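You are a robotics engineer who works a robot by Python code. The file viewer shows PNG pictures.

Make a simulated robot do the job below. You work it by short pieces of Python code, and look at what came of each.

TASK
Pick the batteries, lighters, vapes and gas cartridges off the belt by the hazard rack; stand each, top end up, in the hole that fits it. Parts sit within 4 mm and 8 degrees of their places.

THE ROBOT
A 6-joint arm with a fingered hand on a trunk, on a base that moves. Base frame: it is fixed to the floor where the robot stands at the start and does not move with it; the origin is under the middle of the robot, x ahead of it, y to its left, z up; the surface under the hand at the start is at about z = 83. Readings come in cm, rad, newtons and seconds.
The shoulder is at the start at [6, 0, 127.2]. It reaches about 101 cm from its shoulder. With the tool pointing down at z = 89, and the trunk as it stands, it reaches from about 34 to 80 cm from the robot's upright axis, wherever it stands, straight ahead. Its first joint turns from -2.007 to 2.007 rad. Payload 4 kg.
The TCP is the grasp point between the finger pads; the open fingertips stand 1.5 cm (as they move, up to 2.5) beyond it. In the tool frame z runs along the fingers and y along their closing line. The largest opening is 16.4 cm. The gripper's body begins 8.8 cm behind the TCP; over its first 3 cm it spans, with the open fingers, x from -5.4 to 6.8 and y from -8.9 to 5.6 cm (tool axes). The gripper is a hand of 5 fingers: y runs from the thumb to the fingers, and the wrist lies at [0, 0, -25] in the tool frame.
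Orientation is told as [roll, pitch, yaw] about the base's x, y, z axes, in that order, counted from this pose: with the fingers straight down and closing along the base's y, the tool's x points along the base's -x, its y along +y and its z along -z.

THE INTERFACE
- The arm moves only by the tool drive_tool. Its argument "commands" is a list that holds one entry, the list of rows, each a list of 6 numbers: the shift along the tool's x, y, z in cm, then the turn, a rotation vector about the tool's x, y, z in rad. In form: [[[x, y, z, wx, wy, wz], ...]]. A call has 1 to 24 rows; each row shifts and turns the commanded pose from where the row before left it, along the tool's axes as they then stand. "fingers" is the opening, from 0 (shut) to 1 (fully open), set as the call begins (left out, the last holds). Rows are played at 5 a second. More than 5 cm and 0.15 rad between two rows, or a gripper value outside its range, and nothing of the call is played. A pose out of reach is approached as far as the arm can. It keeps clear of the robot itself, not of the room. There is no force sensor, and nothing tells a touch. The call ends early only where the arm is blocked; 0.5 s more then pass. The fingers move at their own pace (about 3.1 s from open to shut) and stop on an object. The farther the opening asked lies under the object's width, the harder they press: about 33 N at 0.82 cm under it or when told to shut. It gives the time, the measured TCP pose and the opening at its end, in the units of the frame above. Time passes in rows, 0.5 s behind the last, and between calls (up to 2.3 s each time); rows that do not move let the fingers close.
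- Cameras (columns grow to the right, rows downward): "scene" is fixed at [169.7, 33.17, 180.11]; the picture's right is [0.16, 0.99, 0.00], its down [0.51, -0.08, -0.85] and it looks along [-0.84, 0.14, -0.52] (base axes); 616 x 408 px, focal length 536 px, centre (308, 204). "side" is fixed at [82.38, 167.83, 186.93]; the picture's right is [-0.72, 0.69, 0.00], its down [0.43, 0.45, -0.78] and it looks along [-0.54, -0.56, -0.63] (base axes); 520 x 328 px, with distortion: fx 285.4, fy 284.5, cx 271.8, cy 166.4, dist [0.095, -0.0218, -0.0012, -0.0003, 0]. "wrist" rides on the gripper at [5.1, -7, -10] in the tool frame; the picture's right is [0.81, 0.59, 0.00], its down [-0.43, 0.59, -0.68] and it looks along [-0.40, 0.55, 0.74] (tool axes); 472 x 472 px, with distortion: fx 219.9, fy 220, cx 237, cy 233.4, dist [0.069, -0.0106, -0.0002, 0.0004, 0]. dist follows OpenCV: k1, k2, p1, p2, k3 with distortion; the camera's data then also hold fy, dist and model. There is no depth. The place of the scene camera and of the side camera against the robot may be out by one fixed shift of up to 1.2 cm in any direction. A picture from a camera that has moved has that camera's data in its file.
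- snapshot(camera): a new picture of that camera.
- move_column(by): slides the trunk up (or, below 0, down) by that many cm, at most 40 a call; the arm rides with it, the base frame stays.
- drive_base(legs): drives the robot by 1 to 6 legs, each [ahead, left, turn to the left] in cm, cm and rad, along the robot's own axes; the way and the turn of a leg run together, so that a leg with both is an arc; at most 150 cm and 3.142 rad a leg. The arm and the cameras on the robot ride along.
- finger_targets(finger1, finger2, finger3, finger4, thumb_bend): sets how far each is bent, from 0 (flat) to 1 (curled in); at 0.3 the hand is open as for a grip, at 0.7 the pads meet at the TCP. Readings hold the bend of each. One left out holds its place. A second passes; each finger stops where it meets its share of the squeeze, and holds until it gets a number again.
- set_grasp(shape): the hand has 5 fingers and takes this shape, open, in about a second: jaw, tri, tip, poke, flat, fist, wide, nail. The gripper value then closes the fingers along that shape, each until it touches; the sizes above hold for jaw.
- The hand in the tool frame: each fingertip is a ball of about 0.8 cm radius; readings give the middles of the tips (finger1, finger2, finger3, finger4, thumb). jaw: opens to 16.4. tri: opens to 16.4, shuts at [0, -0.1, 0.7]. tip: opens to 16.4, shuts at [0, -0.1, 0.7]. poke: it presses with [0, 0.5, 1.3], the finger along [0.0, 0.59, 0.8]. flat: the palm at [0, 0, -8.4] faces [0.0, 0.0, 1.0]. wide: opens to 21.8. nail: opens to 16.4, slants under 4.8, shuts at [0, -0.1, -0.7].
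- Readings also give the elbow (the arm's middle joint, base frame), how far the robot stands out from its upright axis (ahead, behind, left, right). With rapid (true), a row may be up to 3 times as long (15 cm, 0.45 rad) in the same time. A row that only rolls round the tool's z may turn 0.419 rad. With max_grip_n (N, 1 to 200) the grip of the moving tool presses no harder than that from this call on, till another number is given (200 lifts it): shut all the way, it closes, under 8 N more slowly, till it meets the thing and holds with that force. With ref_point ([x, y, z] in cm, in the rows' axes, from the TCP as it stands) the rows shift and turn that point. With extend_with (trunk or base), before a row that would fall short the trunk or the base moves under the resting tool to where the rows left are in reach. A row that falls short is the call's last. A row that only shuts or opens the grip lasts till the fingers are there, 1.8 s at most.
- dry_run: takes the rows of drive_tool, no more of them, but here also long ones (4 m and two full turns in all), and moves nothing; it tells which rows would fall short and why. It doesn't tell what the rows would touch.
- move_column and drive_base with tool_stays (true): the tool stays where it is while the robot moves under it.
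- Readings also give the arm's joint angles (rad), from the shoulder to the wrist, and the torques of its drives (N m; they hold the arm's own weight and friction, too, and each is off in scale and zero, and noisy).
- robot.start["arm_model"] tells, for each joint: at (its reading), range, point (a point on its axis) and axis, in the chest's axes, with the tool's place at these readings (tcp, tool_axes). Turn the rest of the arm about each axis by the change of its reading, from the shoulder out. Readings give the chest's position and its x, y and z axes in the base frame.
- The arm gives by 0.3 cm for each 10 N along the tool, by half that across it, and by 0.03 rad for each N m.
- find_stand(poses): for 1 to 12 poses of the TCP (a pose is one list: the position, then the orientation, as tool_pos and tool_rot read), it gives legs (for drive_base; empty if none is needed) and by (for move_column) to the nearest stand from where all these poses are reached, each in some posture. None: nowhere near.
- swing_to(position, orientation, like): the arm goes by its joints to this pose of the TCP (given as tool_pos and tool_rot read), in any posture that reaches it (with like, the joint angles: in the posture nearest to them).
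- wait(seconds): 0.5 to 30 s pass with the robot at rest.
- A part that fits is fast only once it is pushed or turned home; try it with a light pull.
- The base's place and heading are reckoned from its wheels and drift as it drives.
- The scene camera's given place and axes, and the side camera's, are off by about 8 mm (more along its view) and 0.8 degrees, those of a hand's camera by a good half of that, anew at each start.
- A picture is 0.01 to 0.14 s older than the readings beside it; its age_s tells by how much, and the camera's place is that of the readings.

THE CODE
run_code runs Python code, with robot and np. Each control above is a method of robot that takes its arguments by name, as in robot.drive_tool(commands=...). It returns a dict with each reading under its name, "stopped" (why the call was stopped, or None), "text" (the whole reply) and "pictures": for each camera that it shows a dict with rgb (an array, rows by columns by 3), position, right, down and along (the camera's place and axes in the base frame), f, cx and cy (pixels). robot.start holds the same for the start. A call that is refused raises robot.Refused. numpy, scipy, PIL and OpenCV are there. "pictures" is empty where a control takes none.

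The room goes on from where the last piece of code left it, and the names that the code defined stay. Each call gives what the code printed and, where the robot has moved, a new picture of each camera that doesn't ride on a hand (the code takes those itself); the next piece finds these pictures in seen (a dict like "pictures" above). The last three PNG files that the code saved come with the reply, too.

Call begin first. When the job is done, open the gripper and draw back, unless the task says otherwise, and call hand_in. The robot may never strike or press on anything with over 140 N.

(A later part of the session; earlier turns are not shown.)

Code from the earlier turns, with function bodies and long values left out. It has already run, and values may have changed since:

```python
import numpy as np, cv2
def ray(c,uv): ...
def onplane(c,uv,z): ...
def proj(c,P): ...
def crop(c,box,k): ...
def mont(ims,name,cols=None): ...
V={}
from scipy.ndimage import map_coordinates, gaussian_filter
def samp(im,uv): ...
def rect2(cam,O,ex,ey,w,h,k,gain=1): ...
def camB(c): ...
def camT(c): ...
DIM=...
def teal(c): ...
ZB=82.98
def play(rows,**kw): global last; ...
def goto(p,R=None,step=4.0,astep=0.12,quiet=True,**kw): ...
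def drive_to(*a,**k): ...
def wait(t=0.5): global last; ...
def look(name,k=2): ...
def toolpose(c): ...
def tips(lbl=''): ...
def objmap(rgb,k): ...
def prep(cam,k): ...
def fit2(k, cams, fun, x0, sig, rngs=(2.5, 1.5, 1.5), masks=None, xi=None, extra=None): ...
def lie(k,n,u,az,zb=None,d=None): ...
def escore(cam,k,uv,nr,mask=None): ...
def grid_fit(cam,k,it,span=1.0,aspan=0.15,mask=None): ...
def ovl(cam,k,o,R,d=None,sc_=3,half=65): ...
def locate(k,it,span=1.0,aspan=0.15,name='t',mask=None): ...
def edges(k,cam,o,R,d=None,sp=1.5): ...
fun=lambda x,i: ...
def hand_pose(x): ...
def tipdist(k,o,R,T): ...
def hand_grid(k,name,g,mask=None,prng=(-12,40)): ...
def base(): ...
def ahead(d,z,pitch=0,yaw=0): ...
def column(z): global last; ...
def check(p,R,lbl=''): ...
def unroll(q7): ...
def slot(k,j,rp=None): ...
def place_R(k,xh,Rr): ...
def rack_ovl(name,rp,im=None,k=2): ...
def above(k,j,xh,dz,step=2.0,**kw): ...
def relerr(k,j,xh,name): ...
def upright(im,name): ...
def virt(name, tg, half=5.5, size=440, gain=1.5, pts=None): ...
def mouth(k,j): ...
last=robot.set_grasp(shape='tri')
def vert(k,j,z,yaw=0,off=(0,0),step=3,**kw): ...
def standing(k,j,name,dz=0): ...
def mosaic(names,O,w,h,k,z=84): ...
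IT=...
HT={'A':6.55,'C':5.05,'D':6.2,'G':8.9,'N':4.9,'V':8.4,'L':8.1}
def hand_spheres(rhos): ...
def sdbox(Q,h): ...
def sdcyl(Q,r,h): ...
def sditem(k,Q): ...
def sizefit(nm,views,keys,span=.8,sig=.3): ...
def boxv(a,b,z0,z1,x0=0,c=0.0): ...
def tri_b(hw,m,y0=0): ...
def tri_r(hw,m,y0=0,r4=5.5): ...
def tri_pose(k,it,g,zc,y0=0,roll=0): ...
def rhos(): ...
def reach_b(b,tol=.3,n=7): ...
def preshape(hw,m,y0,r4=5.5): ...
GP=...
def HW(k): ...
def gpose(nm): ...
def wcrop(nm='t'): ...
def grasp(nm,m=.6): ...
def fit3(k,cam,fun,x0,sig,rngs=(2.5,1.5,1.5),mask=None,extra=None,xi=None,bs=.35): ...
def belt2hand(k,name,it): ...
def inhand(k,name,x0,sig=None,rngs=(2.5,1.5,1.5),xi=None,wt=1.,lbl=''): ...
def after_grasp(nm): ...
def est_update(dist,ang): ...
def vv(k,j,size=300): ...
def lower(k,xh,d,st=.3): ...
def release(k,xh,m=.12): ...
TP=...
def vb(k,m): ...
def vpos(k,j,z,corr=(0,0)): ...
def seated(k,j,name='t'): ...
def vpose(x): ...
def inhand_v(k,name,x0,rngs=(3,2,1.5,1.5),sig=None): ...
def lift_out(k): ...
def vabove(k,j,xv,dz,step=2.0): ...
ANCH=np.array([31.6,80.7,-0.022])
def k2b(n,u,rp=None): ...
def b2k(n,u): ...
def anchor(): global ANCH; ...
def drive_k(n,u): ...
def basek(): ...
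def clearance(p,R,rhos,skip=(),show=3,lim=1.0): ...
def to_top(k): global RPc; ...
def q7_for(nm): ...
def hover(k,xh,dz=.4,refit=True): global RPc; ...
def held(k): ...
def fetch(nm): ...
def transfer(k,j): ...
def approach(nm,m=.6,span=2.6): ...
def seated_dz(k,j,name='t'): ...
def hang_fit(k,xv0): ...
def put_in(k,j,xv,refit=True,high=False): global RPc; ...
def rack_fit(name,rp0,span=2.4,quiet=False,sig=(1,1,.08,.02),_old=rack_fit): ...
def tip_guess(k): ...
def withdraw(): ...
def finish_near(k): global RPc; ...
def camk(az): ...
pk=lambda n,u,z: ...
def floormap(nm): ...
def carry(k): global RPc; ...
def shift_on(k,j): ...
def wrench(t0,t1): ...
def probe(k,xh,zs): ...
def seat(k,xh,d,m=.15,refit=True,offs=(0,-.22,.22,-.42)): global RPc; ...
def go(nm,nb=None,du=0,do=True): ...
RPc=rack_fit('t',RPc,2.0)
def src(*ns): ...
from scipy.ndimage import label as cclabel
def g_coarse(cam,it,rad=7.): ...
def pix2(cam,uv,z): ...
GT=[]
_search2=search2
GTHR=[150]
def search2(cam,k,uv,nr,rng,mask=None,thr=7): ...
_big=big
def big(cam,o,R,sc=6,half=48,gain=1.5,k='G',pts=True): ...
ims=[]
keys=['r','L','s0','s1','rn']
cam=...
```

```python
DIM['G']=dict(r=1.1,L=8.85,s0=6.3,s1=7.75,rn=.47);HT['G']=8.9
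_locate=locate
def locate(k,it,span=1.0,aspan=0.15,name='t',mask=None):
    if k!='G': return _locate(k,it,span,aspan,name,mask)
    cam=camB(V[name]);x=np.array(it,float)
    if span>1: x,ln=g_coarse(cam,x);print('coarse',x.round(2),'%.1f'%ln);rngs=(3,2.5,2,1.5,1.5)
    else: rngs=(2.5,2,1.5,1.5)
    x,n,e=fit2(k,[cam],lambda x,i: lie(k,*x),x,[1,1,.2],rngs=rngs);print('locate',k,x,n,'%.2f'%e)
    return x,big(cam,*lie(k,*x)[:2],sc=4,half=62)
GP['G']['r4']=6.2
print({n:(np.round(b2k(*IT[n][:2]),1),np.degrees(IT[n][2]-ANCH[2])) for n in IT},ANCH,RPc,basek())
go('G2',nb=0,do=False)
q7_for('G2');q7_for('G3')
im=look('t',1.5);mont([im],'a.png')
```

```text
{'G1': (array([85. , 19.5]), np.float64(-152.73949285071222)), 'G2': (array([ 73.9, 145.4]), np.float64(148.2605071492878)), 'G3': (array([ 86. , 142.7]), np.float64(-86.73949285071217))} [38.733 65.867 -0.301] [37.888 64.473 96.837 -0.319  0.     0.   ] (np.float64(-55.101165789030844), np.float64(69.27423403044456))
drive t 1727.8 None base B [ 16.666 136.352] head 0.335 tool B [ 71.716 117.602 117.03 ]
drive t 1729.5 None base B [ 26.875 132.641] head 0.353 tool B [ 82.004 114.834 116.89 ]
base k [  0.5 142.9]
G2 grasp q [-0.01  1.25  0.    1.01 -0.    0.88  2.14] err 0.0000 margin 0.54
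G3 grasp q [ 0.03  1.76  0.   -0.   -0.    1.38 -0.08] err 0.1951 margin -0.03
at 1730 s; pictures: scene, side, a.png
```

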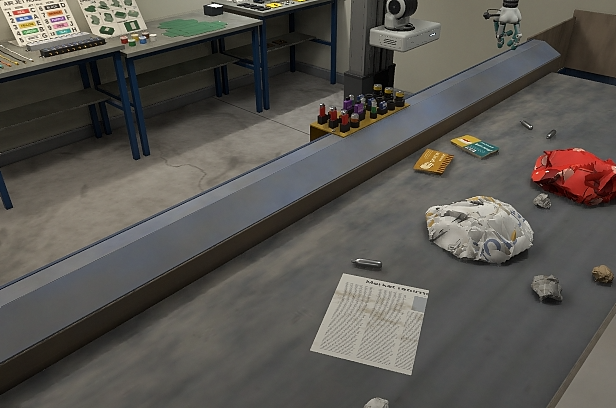

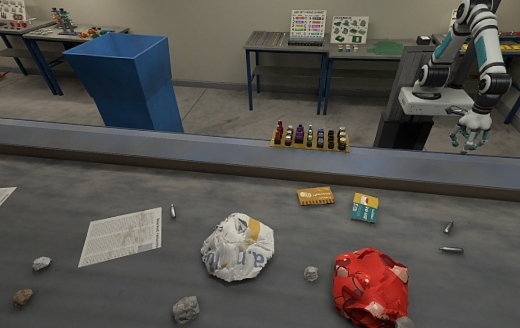

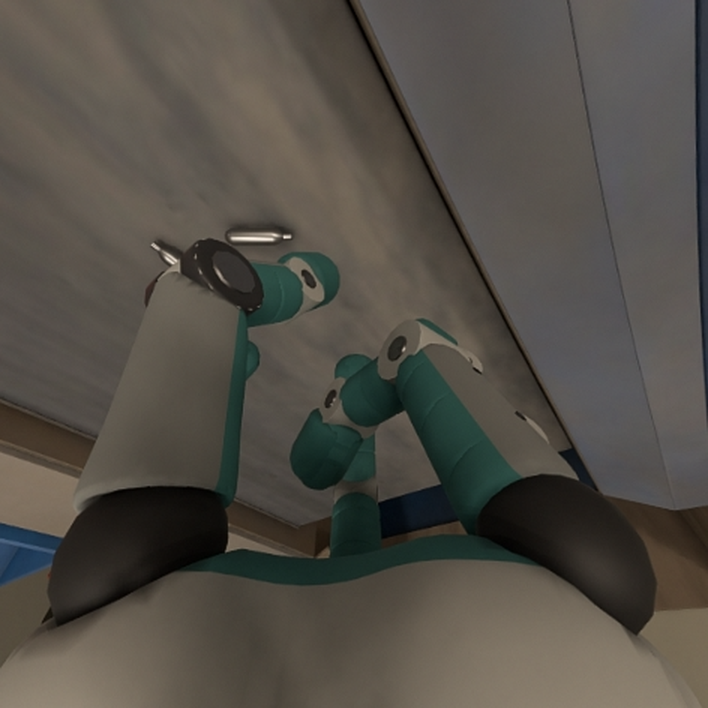

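```python
x,ov=locate('G',IT['G2'],2.6);d=x-IT['G2'];print(d)
if np.abs(d[:2]).max()<3.5:
    for o in('G2','G3'): IT[o]=[IT[o][0]+d[0],IT[o][1]+d[1],IT[o][2]]
ims=approach('G2');mont([ov]+ims,'a.png')
```

```text
coarse [ 98.   110.21   2.26] 7.9
locate G [ 98.075 110.306   2.21 ] 50 0.16
[ 0.482 -0.11  -0.059]
G2 grasp q [-0.01  1.27  0.    0.98 -0.    0.89  2.14] err 0.0000 margin 0.52
coarse [ 98.17 109.84   2.26] 7.6
locate G [ 98.151 110.339   2.212] 99 0.15
locate G [ 98.196 110.37    2.21 ] 108 0.15
shift [ 0.08  0.03 -0.06] min clear 7.79
at 1738 s; pictures: scene, side, a.png
```

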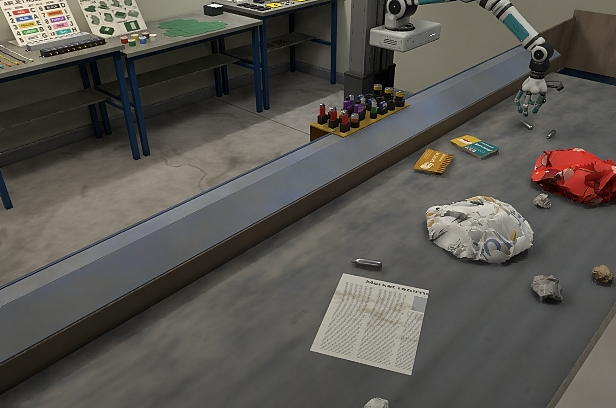

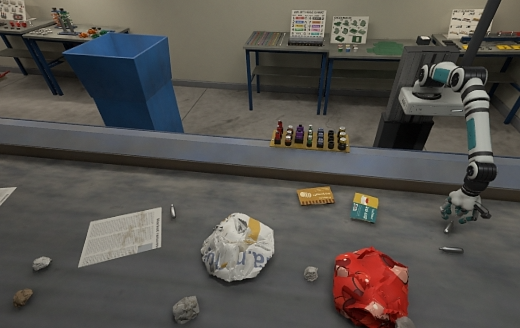

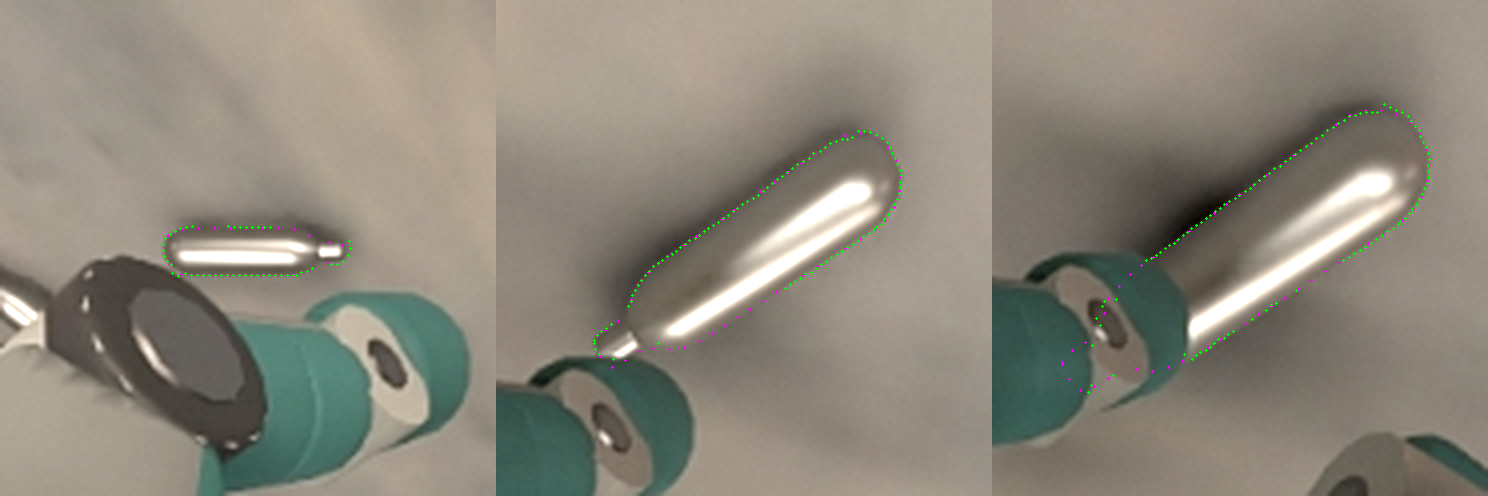

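```python
ims=grasp('G2');held('G');mont(ims,'a.png')
```

```text
locate G [ 98.199 110.381   2.174] 126 0.45
fing t 1742.1 None rho [-2.16  1.92  1.94  6.31  1.7 ] z [-4.72  0.72  0.79  0.53  0.77] [1.0, 0.64, 0.64, 0.43, 0.66]
 t 1742.7 rho [-2.16  1.9   1.94  6.31  1.7 ] z [-4.72  0.66  0.79  0.53  0.77] tq [0.06, -25.38, -0.5, -7.1, -0.09, -0.04, -0.12]
 t 1744.5 rho [-2.16  1.9   1.94  6.31  1.7 ] z [-4.72  0.66  0.79  0.53  0.77] tq [-0.39, -25.52, -0.45, -7.24, -0.1, 0.11, -0.06]
held width 2.05 (item 2.20)
at 1745 s; pictures: scene, side, a.png
```

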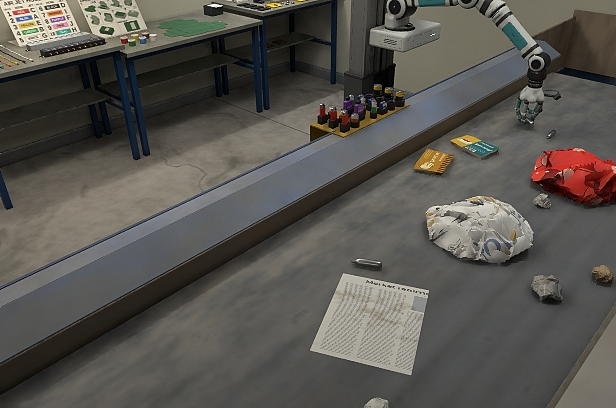

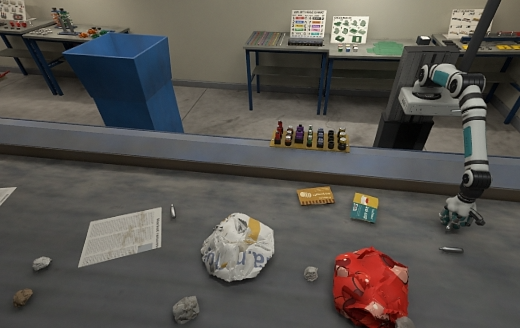

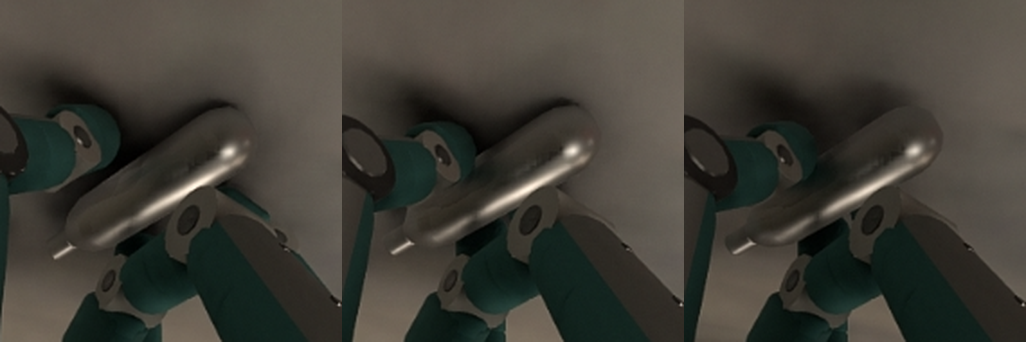

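```python
_ovl=ovl
def ovl(cam,k,o,R,d=None,sc_=3,half=65):
    return big(cam,o,R,sc=3.4,half=72,gain=1.6) if k=='G' else _ovl(cam,k,o,R,d,sc_,half)
x_,o1=locate('G',IT['G2'],.5,.07,name='g1')
xb,xh,ov=after_grasp('G2');held('G');mont([o1,ov,big(camT(V['h0']),*hand_pose(xh),sc=3.4,half=72,gain=1.6,pts=False)],'a.png')
```

```text
locate G [ 98.253 110.407   2.199] 114 0.24
locate G [ 98.253 110.407   2.199] 114 0.24
onbelt [ 4.5  -0.16  0.59] [-1.5 -0.   0. ]
inhand  [ 4.55 -0.09  0.67] deg [-0.2  1.3  0. ] 154 0.14 b0.08 tipd [0.59 0.58 0.54]
held width 2.05 (item 2.20)
at 1746 s; pictures: scene, side, a.png
```

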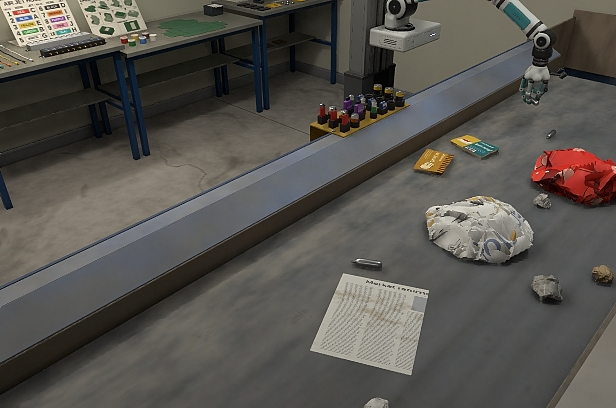

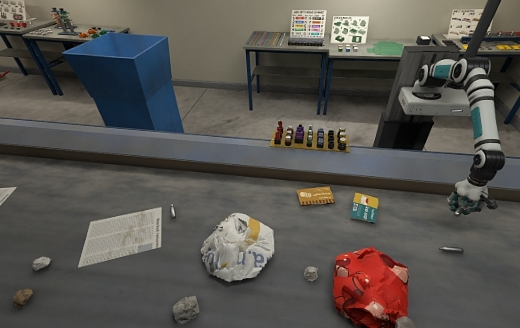

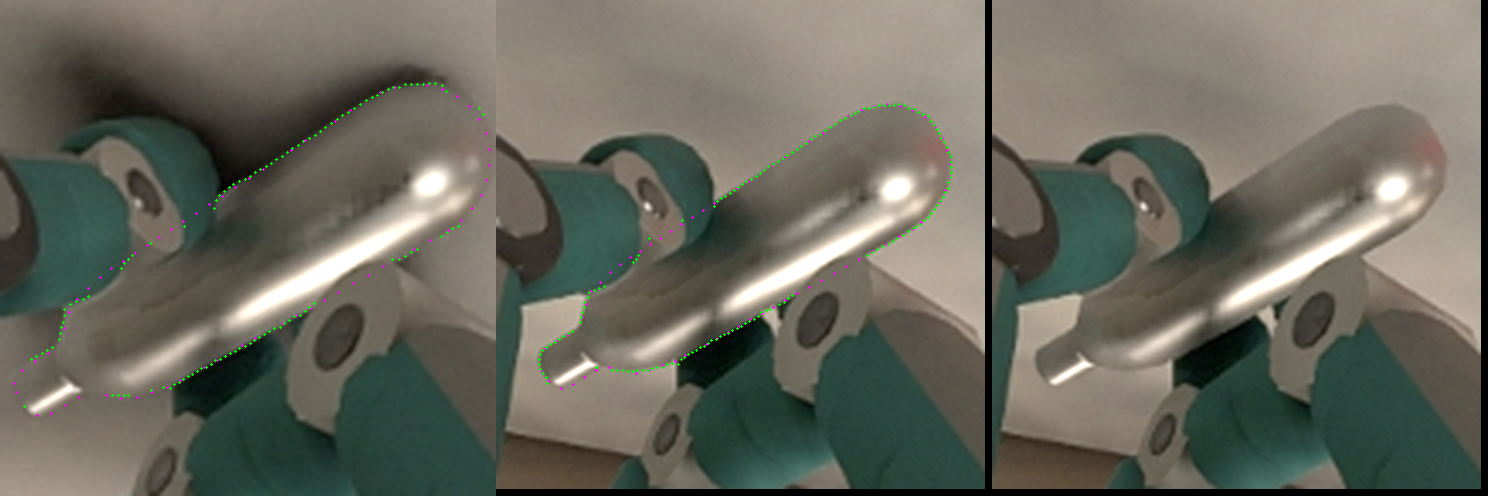

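```python
del IT['G2'];xh0=xh.copy();carry('G');held('G');xh,ims=hover('G',xh);mont(ims,'a.png')
```

```text
drive t 1749.3 None base B [ 19.446 135.083] head 0.349 tool B [ 88.141 113.37  113.87 ]
drive t 1759.0 None base B [ 3.191 86.072] head 0.359 tool B [ 84.723  60.059 114.01 ]
drive t 1762.3 None base B [-41.841 101.871] head 0.349 tool B [ 39.15   74.668 114.08 ]
 t 1762.3 rho [-2.16  1.9   1.94  6.31  1.7 ] z [-4.72  0.66  0.79  0.53  0.77] tq [0.18, -22.66, -0.37, -8.68, -0.29, -1.06, -0.04]
rack [36.956 63.553 96.729 -0.332] 170 0.14
rack [36.945 63.517 96.616 -0.334] 90 0.19
held width 2.07 (item 2.20)
inhand upright [ 4.59 -0.04  0.75] deg [0.7 2.5 0. ] 150 0.26 b0.02 tipd [0.6  0.65 0.52]
ik  [-0.02  1.01  0.    1.77  0.03 -1.17 -1.6 ] err 0.0000 margin 0.25
rack: few edges 13
rack [36.911 63.621 96.625 -0.335] 39 0.20
rack [36.991 63.654 96.684 -0.333] 35 0.09
inhand hover [ 4.56 -0.08  0.68] deg [-0.2  1.3  0. ] 144 0.22 b-0.02 tipd [0.58 0.6  0.54]
bottom vs mouth [-0.06 -0.04  0.44] lean deg [1.2 0.9]
 t 1769.1 rho [-2.16  1.9   1.95  6.31  1.7 ] z [-4.72  0.66  0.7   0.53  0.77] tq [0.3, -22.25, -0.32, -5.65, -0.21, -2.24, -0.11]
max depth 2.3000000000000007 1.04
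at 1769 s; pictures: scene, side, a.png
```

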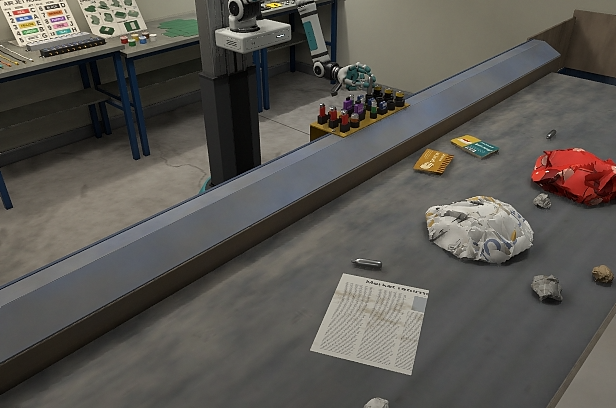

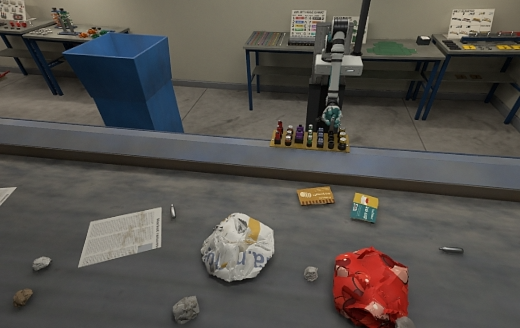

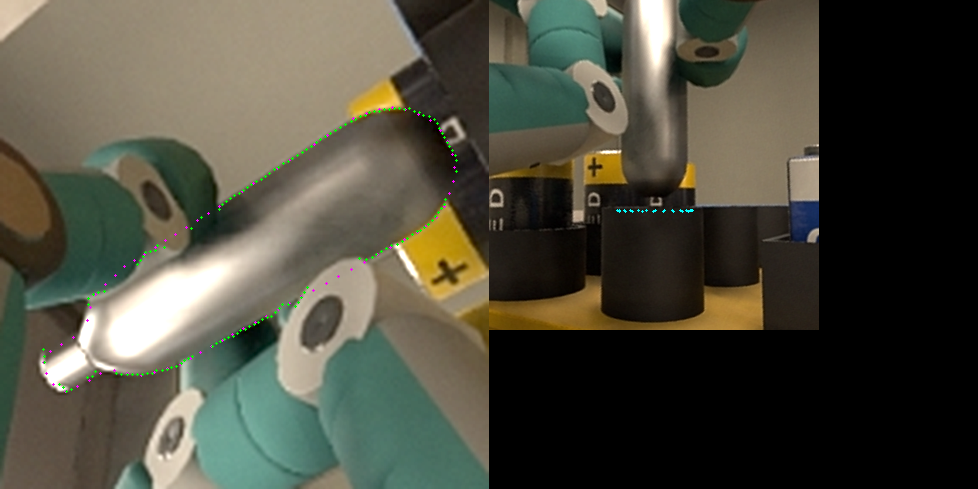

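```python
ok,ims=seat('G',xh,2.05,m=.15);print(ok);mont(ims,'a.png')
```

```text
rack [37.002 63.655 96.682 -0.333] 35 0.10
probe ['0.05:-0.15', '-0.10:-0.09', '-0.25:0.05', '-0.45:0.07', '-0.70:-0.19', '-1.00:-0.19', '-1.35:0.04', '-1.70:-0.20', '-2.05:-0.20']
fing t 1777.9 None rho [-2.16  2.48  2.44  6.31  2.26] z [-4.72  0.69  0.74  0.53  0.71] [1.0, 0.62, 0.62, 0.43, 0.63]
True
at 1779 s; pictures: scene, side, a.png
```

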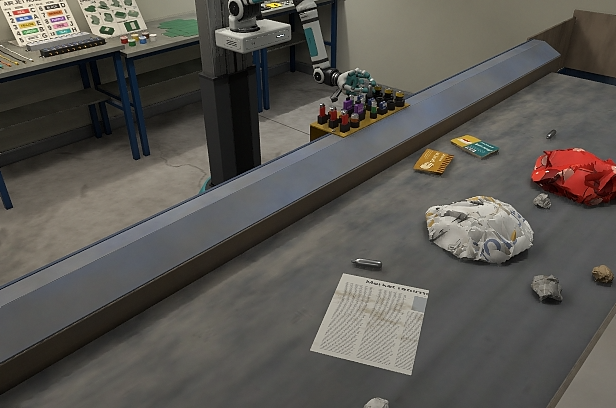

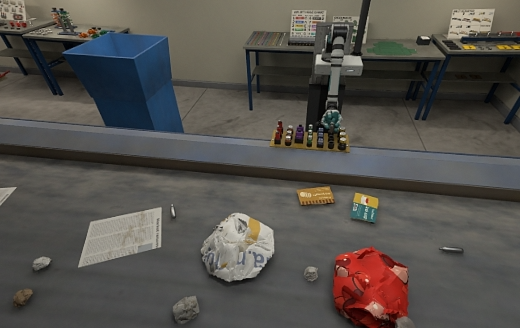

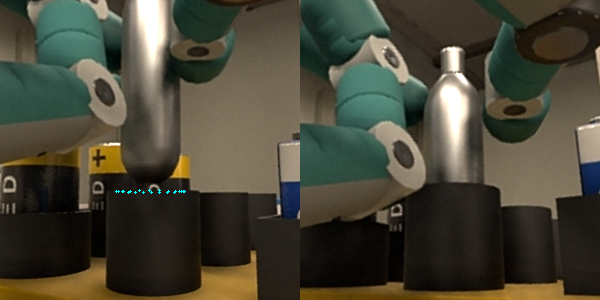

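```python
withdraw();im=to_top('G');tips();mont([im,look('t',1.5)],'a.png')
```

```text
drive t 1787.5 None base B [-15.506  92.446] head 0.318 tool B [ 62.948  64.654 115.99 ]
rack [36.896 63.393 96.796 -0.338] 271 0.13
rack [36.958 63.343 96.805 -0.338] 182 0.19
 t 1793.6 rho [-2.16  2.48  2.44 11.79  2.47] z [-4.72  0.69  0.74 -1.11  0.74] tq [0.77, -15.23, -0.46, -6.75, -0.25, -0.08, -0.15]
at 1794 s; pictures: scene, side, a.png
```

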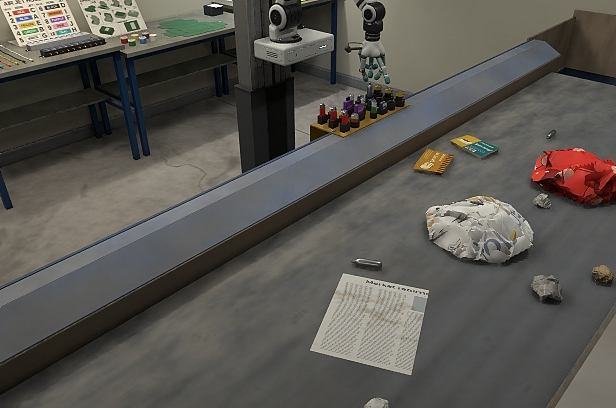

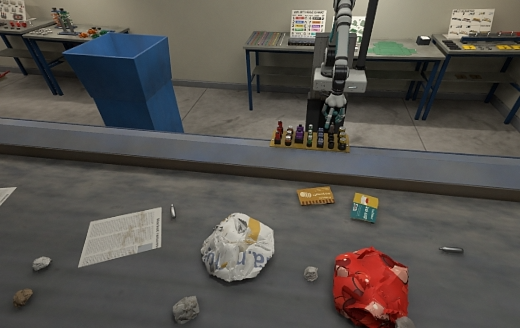

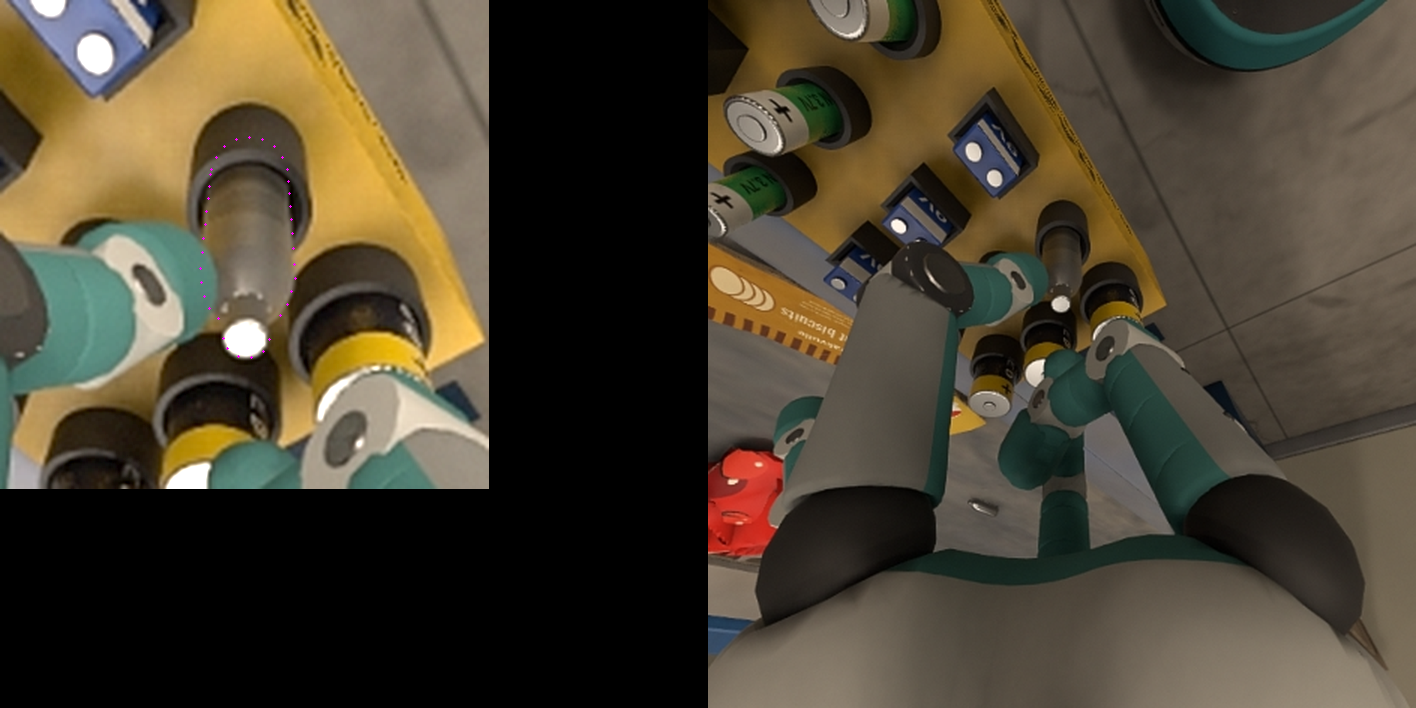

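```python
print([round(clearance(*vpos('G',j,TP['G']['z']),rhos(),show=3,lim=1.5),2) for j in range(3)])
xv,ims=lift_out('G');print(tip_guess('G').round(2));mont(ims,'a.png')
```

```text
clear [('1.12', 'iN0', 'f5'), ('1.14', 'iD0', 'f2'), ('1.44', 'sG0', 'f3')]
clear [('1.12', 'iN1', 'f5'), ('1.14', 'iD1', 'f2'), ('1.44', 'sG1', 'f3')]
clear [('1.12', 'iN2', 'f5'), ('1.14', 'iD2', 'f2'), ('1.44', 'sG2', 'f3')]
[np.float64(1.12), np.float64(1.12), np.float64(1.12)]
fing t 1797.6 None rho [-2.07  1.86  1.82 11.79  1.6 ] z [-4.61  0.85  0.82 -1.11  0.7 ] [1.0, 0.65, 0.65, 0.0, 0.67]
 t 1800.5 rho [-2.13  1.78  1.82 11.79  1.58] z [-4.73  0.93  0.82 -1.11  0.66] tq [-0.41, -15.28, -0.46, -7.16, -0.16, 0.12, -0.04]
vhand bottom [ 0.22 -0.03  6.08] deg [ 1.2  0.6 -0. ] 103 0.17 tipd [0.53 0.76 0.57]
[ 0.   -0.25  6.02  0.07  0.    0.  ]
at 1800 s; pictures: scene, side, a.png
```

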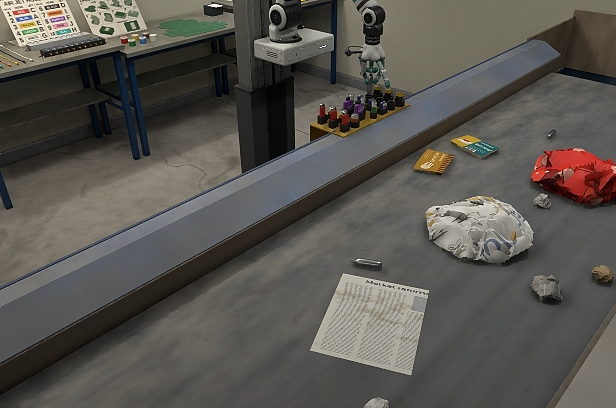

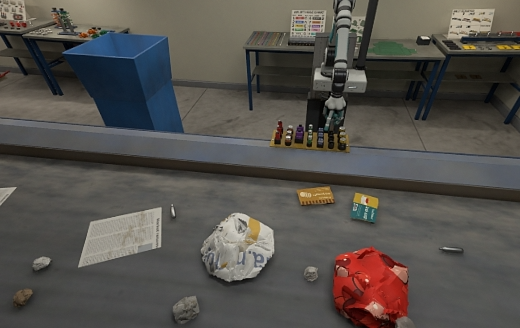

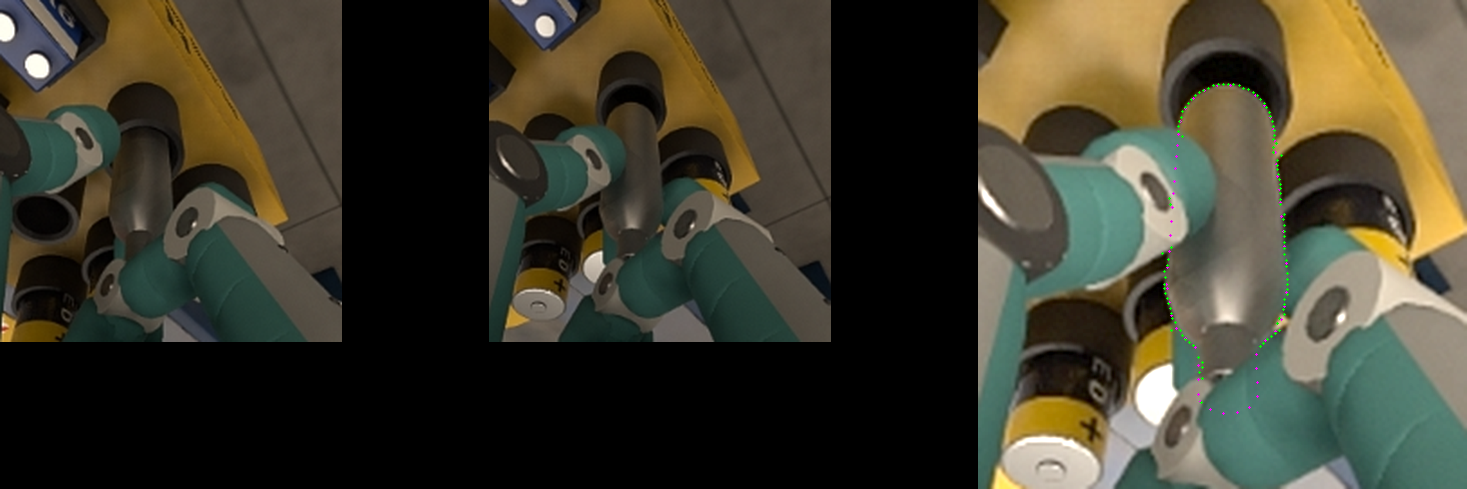

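```python
ok,ims=put_in('G',2,xv);print(ok);mont(ims,'a.png')
```

```text
rack [36.682 63.557 96.848 -0.337] 204 0.16
vhand bottom [ 0.22 -0.02  6.13] deg [ 1.4  0.7 -0. ] 106 0.19 tipd [0.51 0.73 0.6 ]
lower ['0.0:-0.31/0.00', '-0.3:0.16/0.00', '-0.6:-0.23/0.00', '-1.1:-0.01/0.00', '-1.7:0.14/0.00', '-2.4:0.32/0.12', '-3.0:-0.11/0.12']
rack [36.755 63.597 96.842 -0.336] 217 0.17
True
at 1814 s; pictures: scene, side, a.png
```

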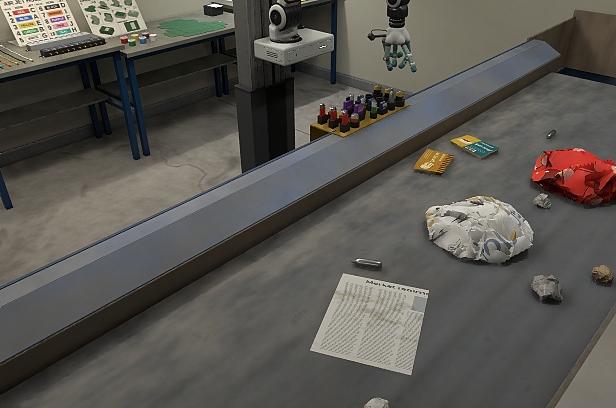

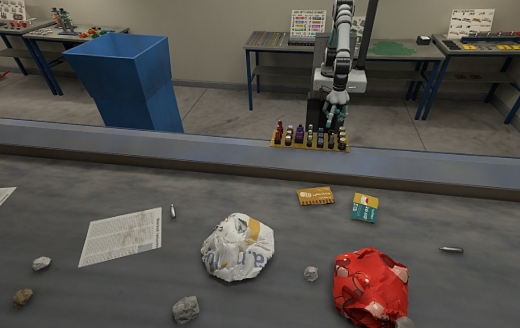

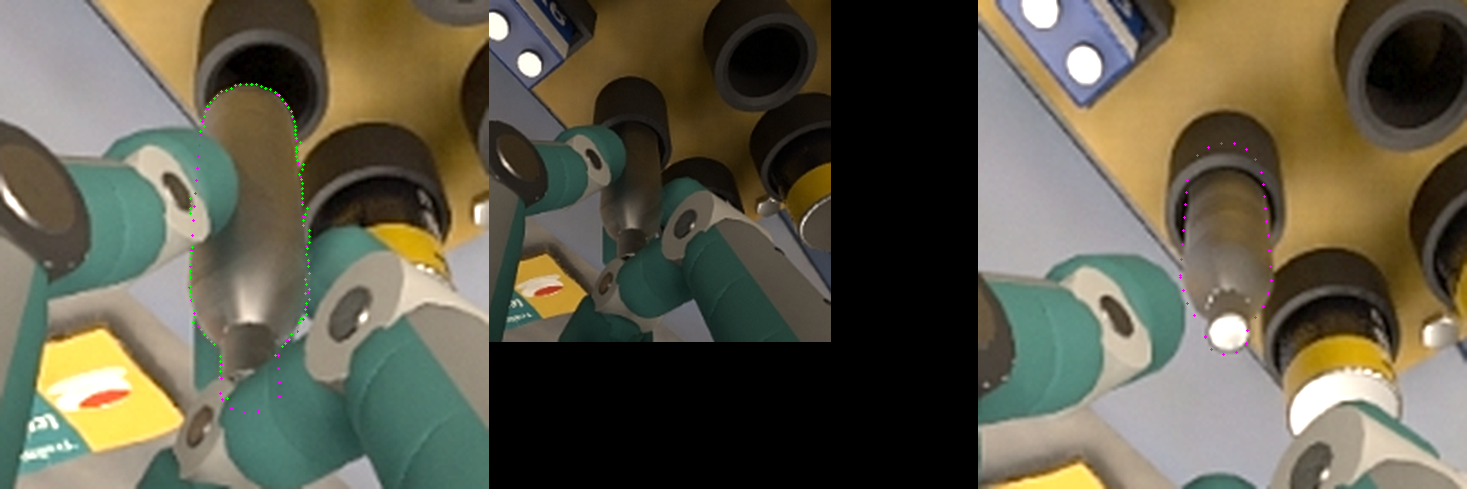

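```python
go('G3',nb=7,do=False);print(last['chest position'],last['stopped'])
q7_for('G3')
goto(*ahead(68,112));im=look('t',1.2);x,ov=locate('G',IT['G3'],2.6);print(x-IT['G3'],b2k(*x[:2]));mont([im,ov],'a.png')
```

```text
drive t 1818.4 None base B [ 16.103 133.207] head 0.324 tool B [ 71.642 113.527 117.01 ]
drive t 1820.5 None base B [ 32.33  127.121] head 0.332 tool B [ 87.768 107.813 116.94 ]
base k [  7.1 140.1]
[-52.87, 120.3, 125.35] None
G3 grasp q [-0.02  1.53  0.    0.46 -0.    1.15 -0.04] err 0.0000 margin 0.27
coarse [108.24 102.3   -1.91] 6.9
locate G [107.839 102.536  -1.874] 41 0.22
[-0.446  0.677 -0.024] (np.float64(86.54771299835518), np.float64(140.80375281290372))
at 1822 s; pictures: scene, side, a.png
```

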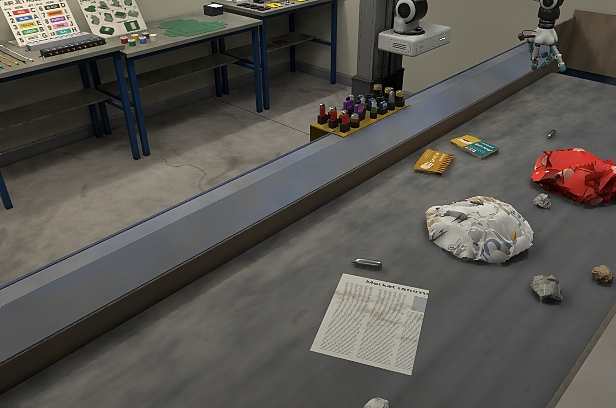

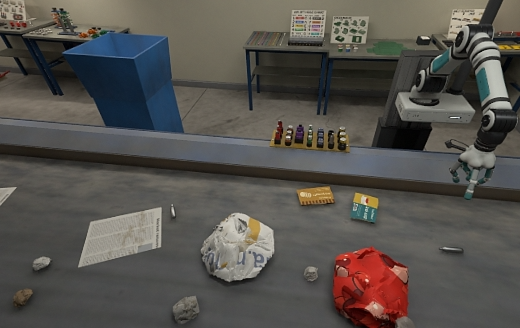

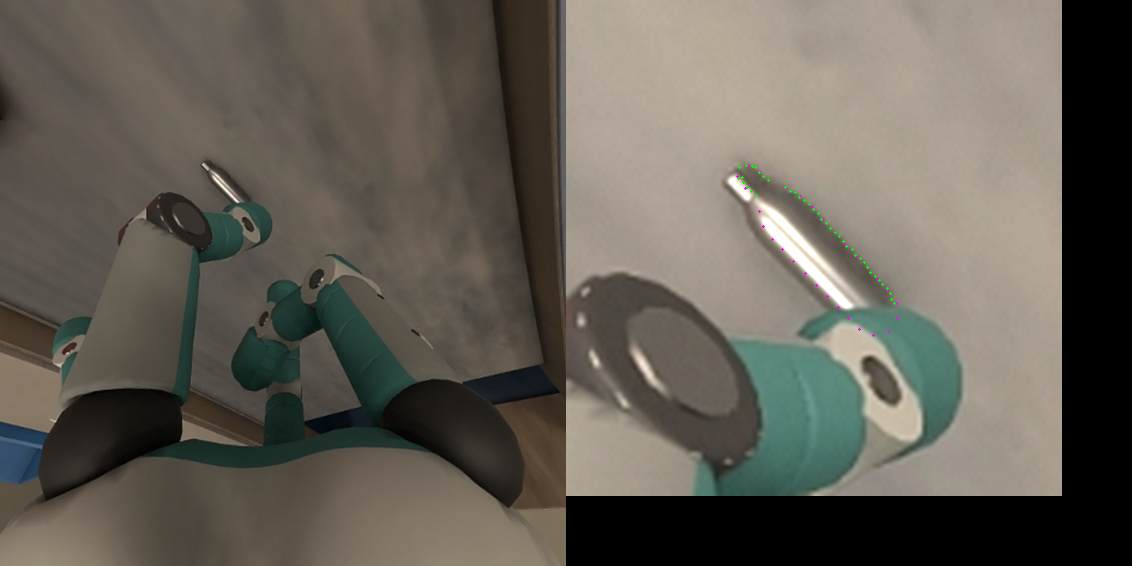

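```python
IT['G3']=[108.24,102.4,-1.88];column(121.5)
ims=approach('G3');mont(ims,'a.png')
```

```text
column 121.66 None
G3 grasp q [-0.02  1.41  0.    0.6  -0.    1.13 -0.  ] err 0.0000 margin 0.29
coarse [108.11 102.62  -1.88] 7.6
locate G [107.954 102.501  -1.848] 55 0.22
locate G [107.896 102.348  -1.849] 68 0.44
shift [-0.29  0.1   0.03] min clear 25.61
at 1831 s; pictures: scene, side, a.png
```

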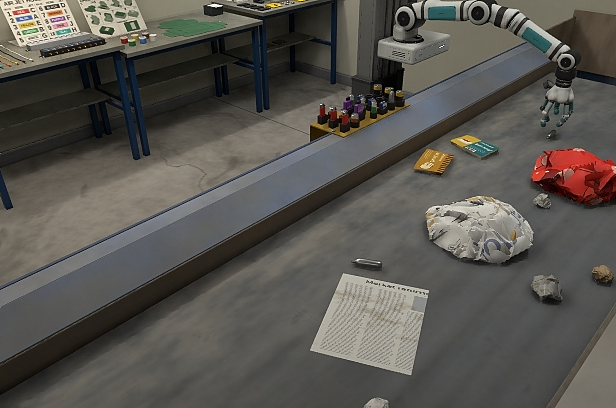

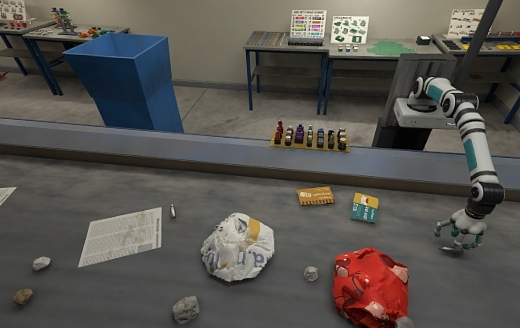

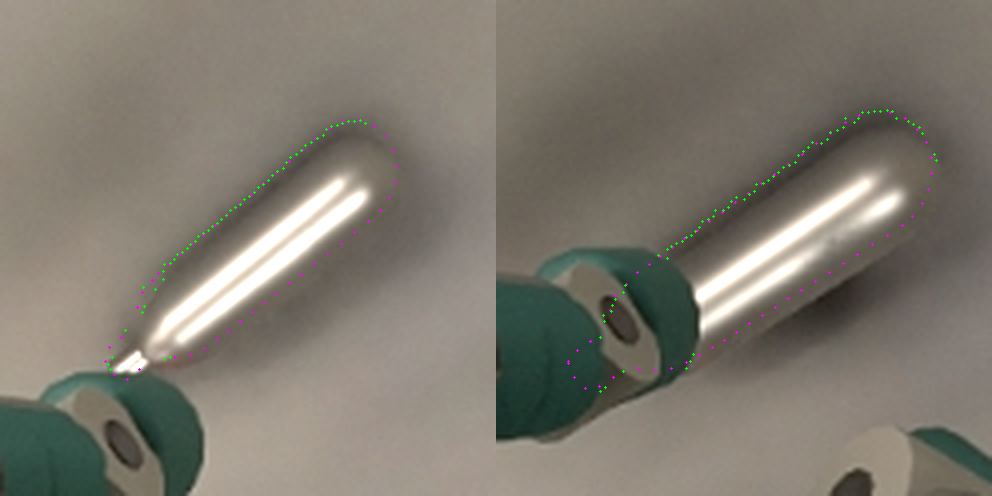

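```python
look('t');ims=[big(camB(V['t']),*lie('G',*IT['G3'])[:2],sc=4,half=62,gain=1.9,pts=False)];C_=[]
az=IT['G3'][2];lat=np.array([-np.sin(az),np.cos(az),0])
for s_ in(.35,.5,-.4):
    x,ov=locate('G',np.array(IT['G3'])+s_*lat,.7);ims.append(ov);C_.append(x)
mont(ims,'a.png',2)
```

```text
locate G [108.168 102.129  -1.857] 97 0.17
locate G [108.177 102.097  -1.847] 94 0.19
locate G [107.595 102.686  -1.877] 20 0.59
at 1831 s; pictures: a.png
```

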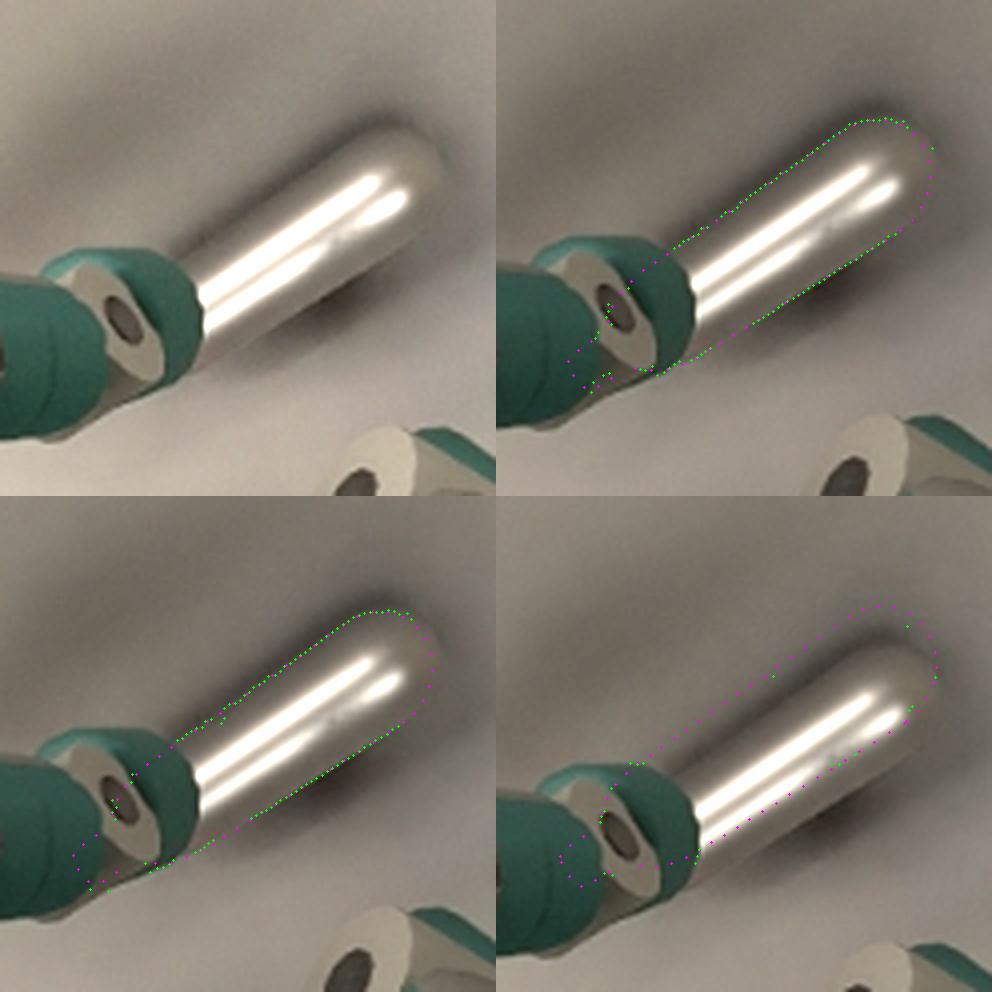

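```python
IT['G3']=list((C_[0]+C_[1])/2)
def locate(k,it,span=1.0,aspan=0.15,name='t',mask=None):
    if k!='G': return _locate(k,it,span,aspan,name,mask)
    cam=camB(V[name]);x=np.array(it,float);res=[]
    if span>1: x,ln=g_coarse(cam,x);print('coarse',x.round(2),'%.1f'%ln)
    lat=np.array([-np.sin(x[2]),np.cos(x[2]),0])
    for s_ in (0,.2,-.2)+((.4,-.4) if span>.65 else ()):
        try: y,n,e=fit2(k,[cam],lambda x,i: lie(k,*x),x+s_*lat,[1,1,.1],rngs=(2.5,2,1.5,1.5));res.append((n/(1+(e/.3)**2),y,n,e,cam['m']))
        except Exception as ex: pass
    _,x,n,e,cam['m']=max(res,key=lambda r:r[0]);print('locate',k,x,n,'%.2f'%e)
    return x,big(cam,*lie(k,*x)[:2],sc=4,half=62)
ims=grasp('G3');held('G');xb,xh,ov=after_grasp('G3');held('G');mont(ims+[ov],'a.png')
```

```text
locate G [108.235 102.287  -1.858] 130 0.25
fing t 1835.8 None rho [-2.16  1.97  1.93  6.32  1.7 ] z [-4.67  0.72  0.72  0.6   0.73] [1.0, 0.65, 0.64, 0.43, 0.66]
 t 1836.4 rho [-2.16  1.97  1.93  6.32  1.7 ] z [-4.67  0.72  0.72  0.6   0.73] tq [0.2, -26.87, -0.4, -7.99, -0.15, 0.06, -0.1]
 t 1838.2 rho [-2.16  1.97  1.93  6.32  1.7 ] z [-4.67  0.72  0.72  0.6   0.73] tq [0.18, -26.26, -0.38, -8.09, -0.15, 0.2, -0.09]
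held width 2.05 (item 2.20)
locate G [108.262 102.234  -1.855] 152 0.43
onbelt [4.45 0.   0.61] [-0.2 -0.   0. ]
inhand  [ 4.56 -0.02  0.55] deg [0.6 1.  0. ] 167 0.19 b-0.06 tipd [0.59 0.59 0.55]
held width 2.05 (item 2.20)
at 1839 s; pictures: scene, side, a.png
```

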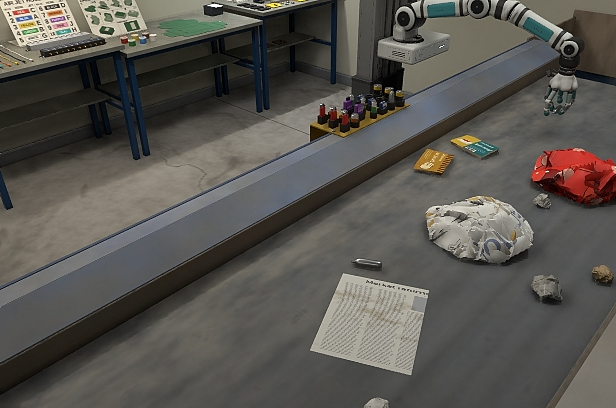

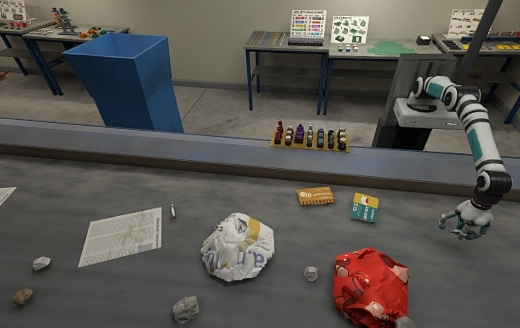

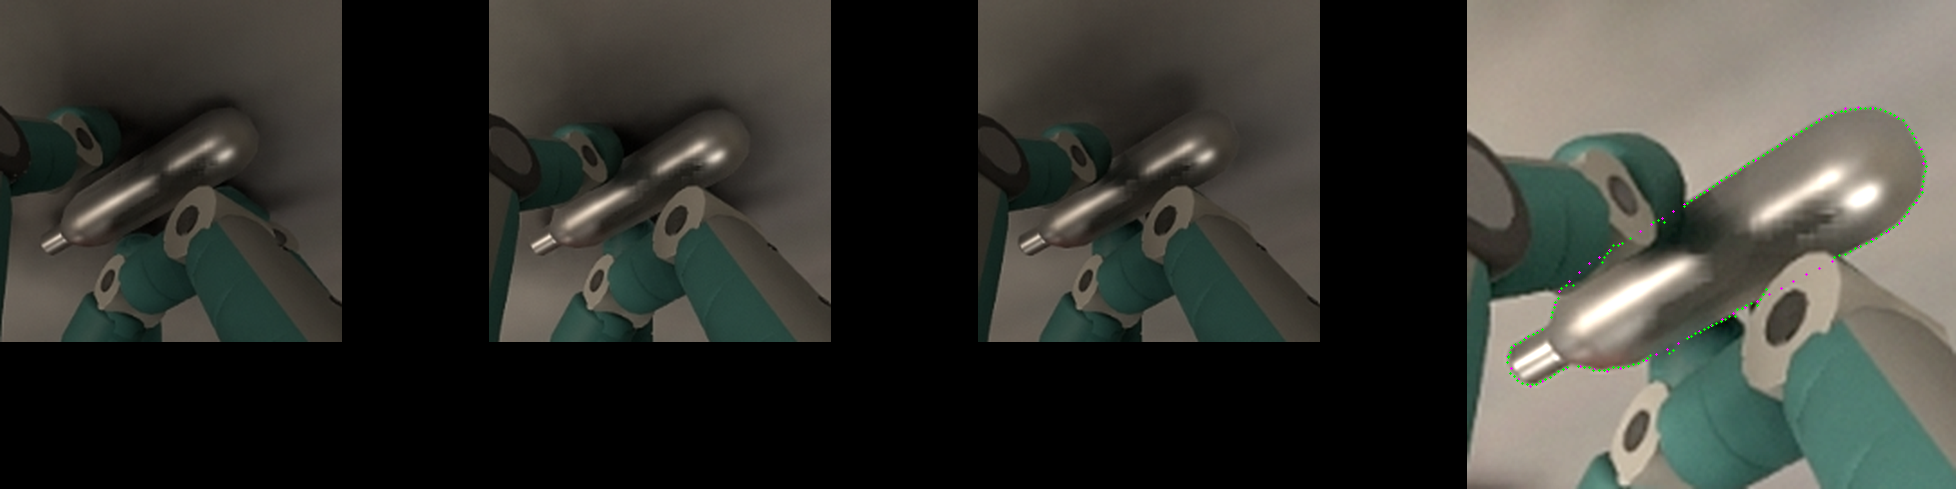

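```python
del IT['G3'];xh0=xh.copy();carry('G');held('G');xh,ims=hover('G',xh);mont(ims,'a.png')
```

```text
drive t 1843.4 None base B [ 18.641 131.582] head 0.33 tool B [ 87.664 109.153 113.9  ]
column 124.73 None
drive t 1852.0 None base B [ 3.974 87.505] head 0.325 tool B [ 83.656  58.977 114.07 ]
drive t 1855.3 None base B [-43.157 102.753] head 0.336 tool B [ 37.334  74.899 113.97 ]
 t 1855.3 rho [-2.16  1.97  1.84  6.32  1.7 ] z [-4.67  0.72  0.68  0.6   0.73] tq [0.18, -22.42, -0.36, -8.68, -0.16, -1.08, -0.15]
rack [36.516 63.805 96.689 -0.348] 175 0.11
rack [36.444 63.763 96.673 -0.35 ] 109 0.19
held width 2.05 (item 2.20)
inhand upright [ 4.59 -0.02  0.6 ] deg [0.6 1.8 0. ] 150 0.22 b-0.00 tipd [0.6  0.58 0.55]
ik  [-0.03  1.01  0.    1.73  0.05 -1.15 -1.6 ] err 0.0000 margin 0.27
rack [36.368 63.755 96.645 -0.353] 20 0.21
rack [36.268 63.775 96.694 -0.353] 35 0.19
rack [36.349 63.667 96.706 -0.356] 34 0.14
inhand hover [ 4.56 -0.02  0.6 ] deg [0.6 1.7 0. ] 144 0.24 b-0.01 tipd [0.59 0.57 0.56]
bottom vs mouth [0.   0.   0.43] lean deg [0.1 0.1]
 t 1862.3 rho [-2.16  1.97  1.84  6.32  1.7 ] z [-4.67  0.72  0.68  0.6   0.73] tq [-0.02, -22.43, -0.48, -5.52, -0.17, -2.11, -0.14]
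max depth 2.2000000000000006 0.9
at 1862 s; pictures: scene, side, a.png
```

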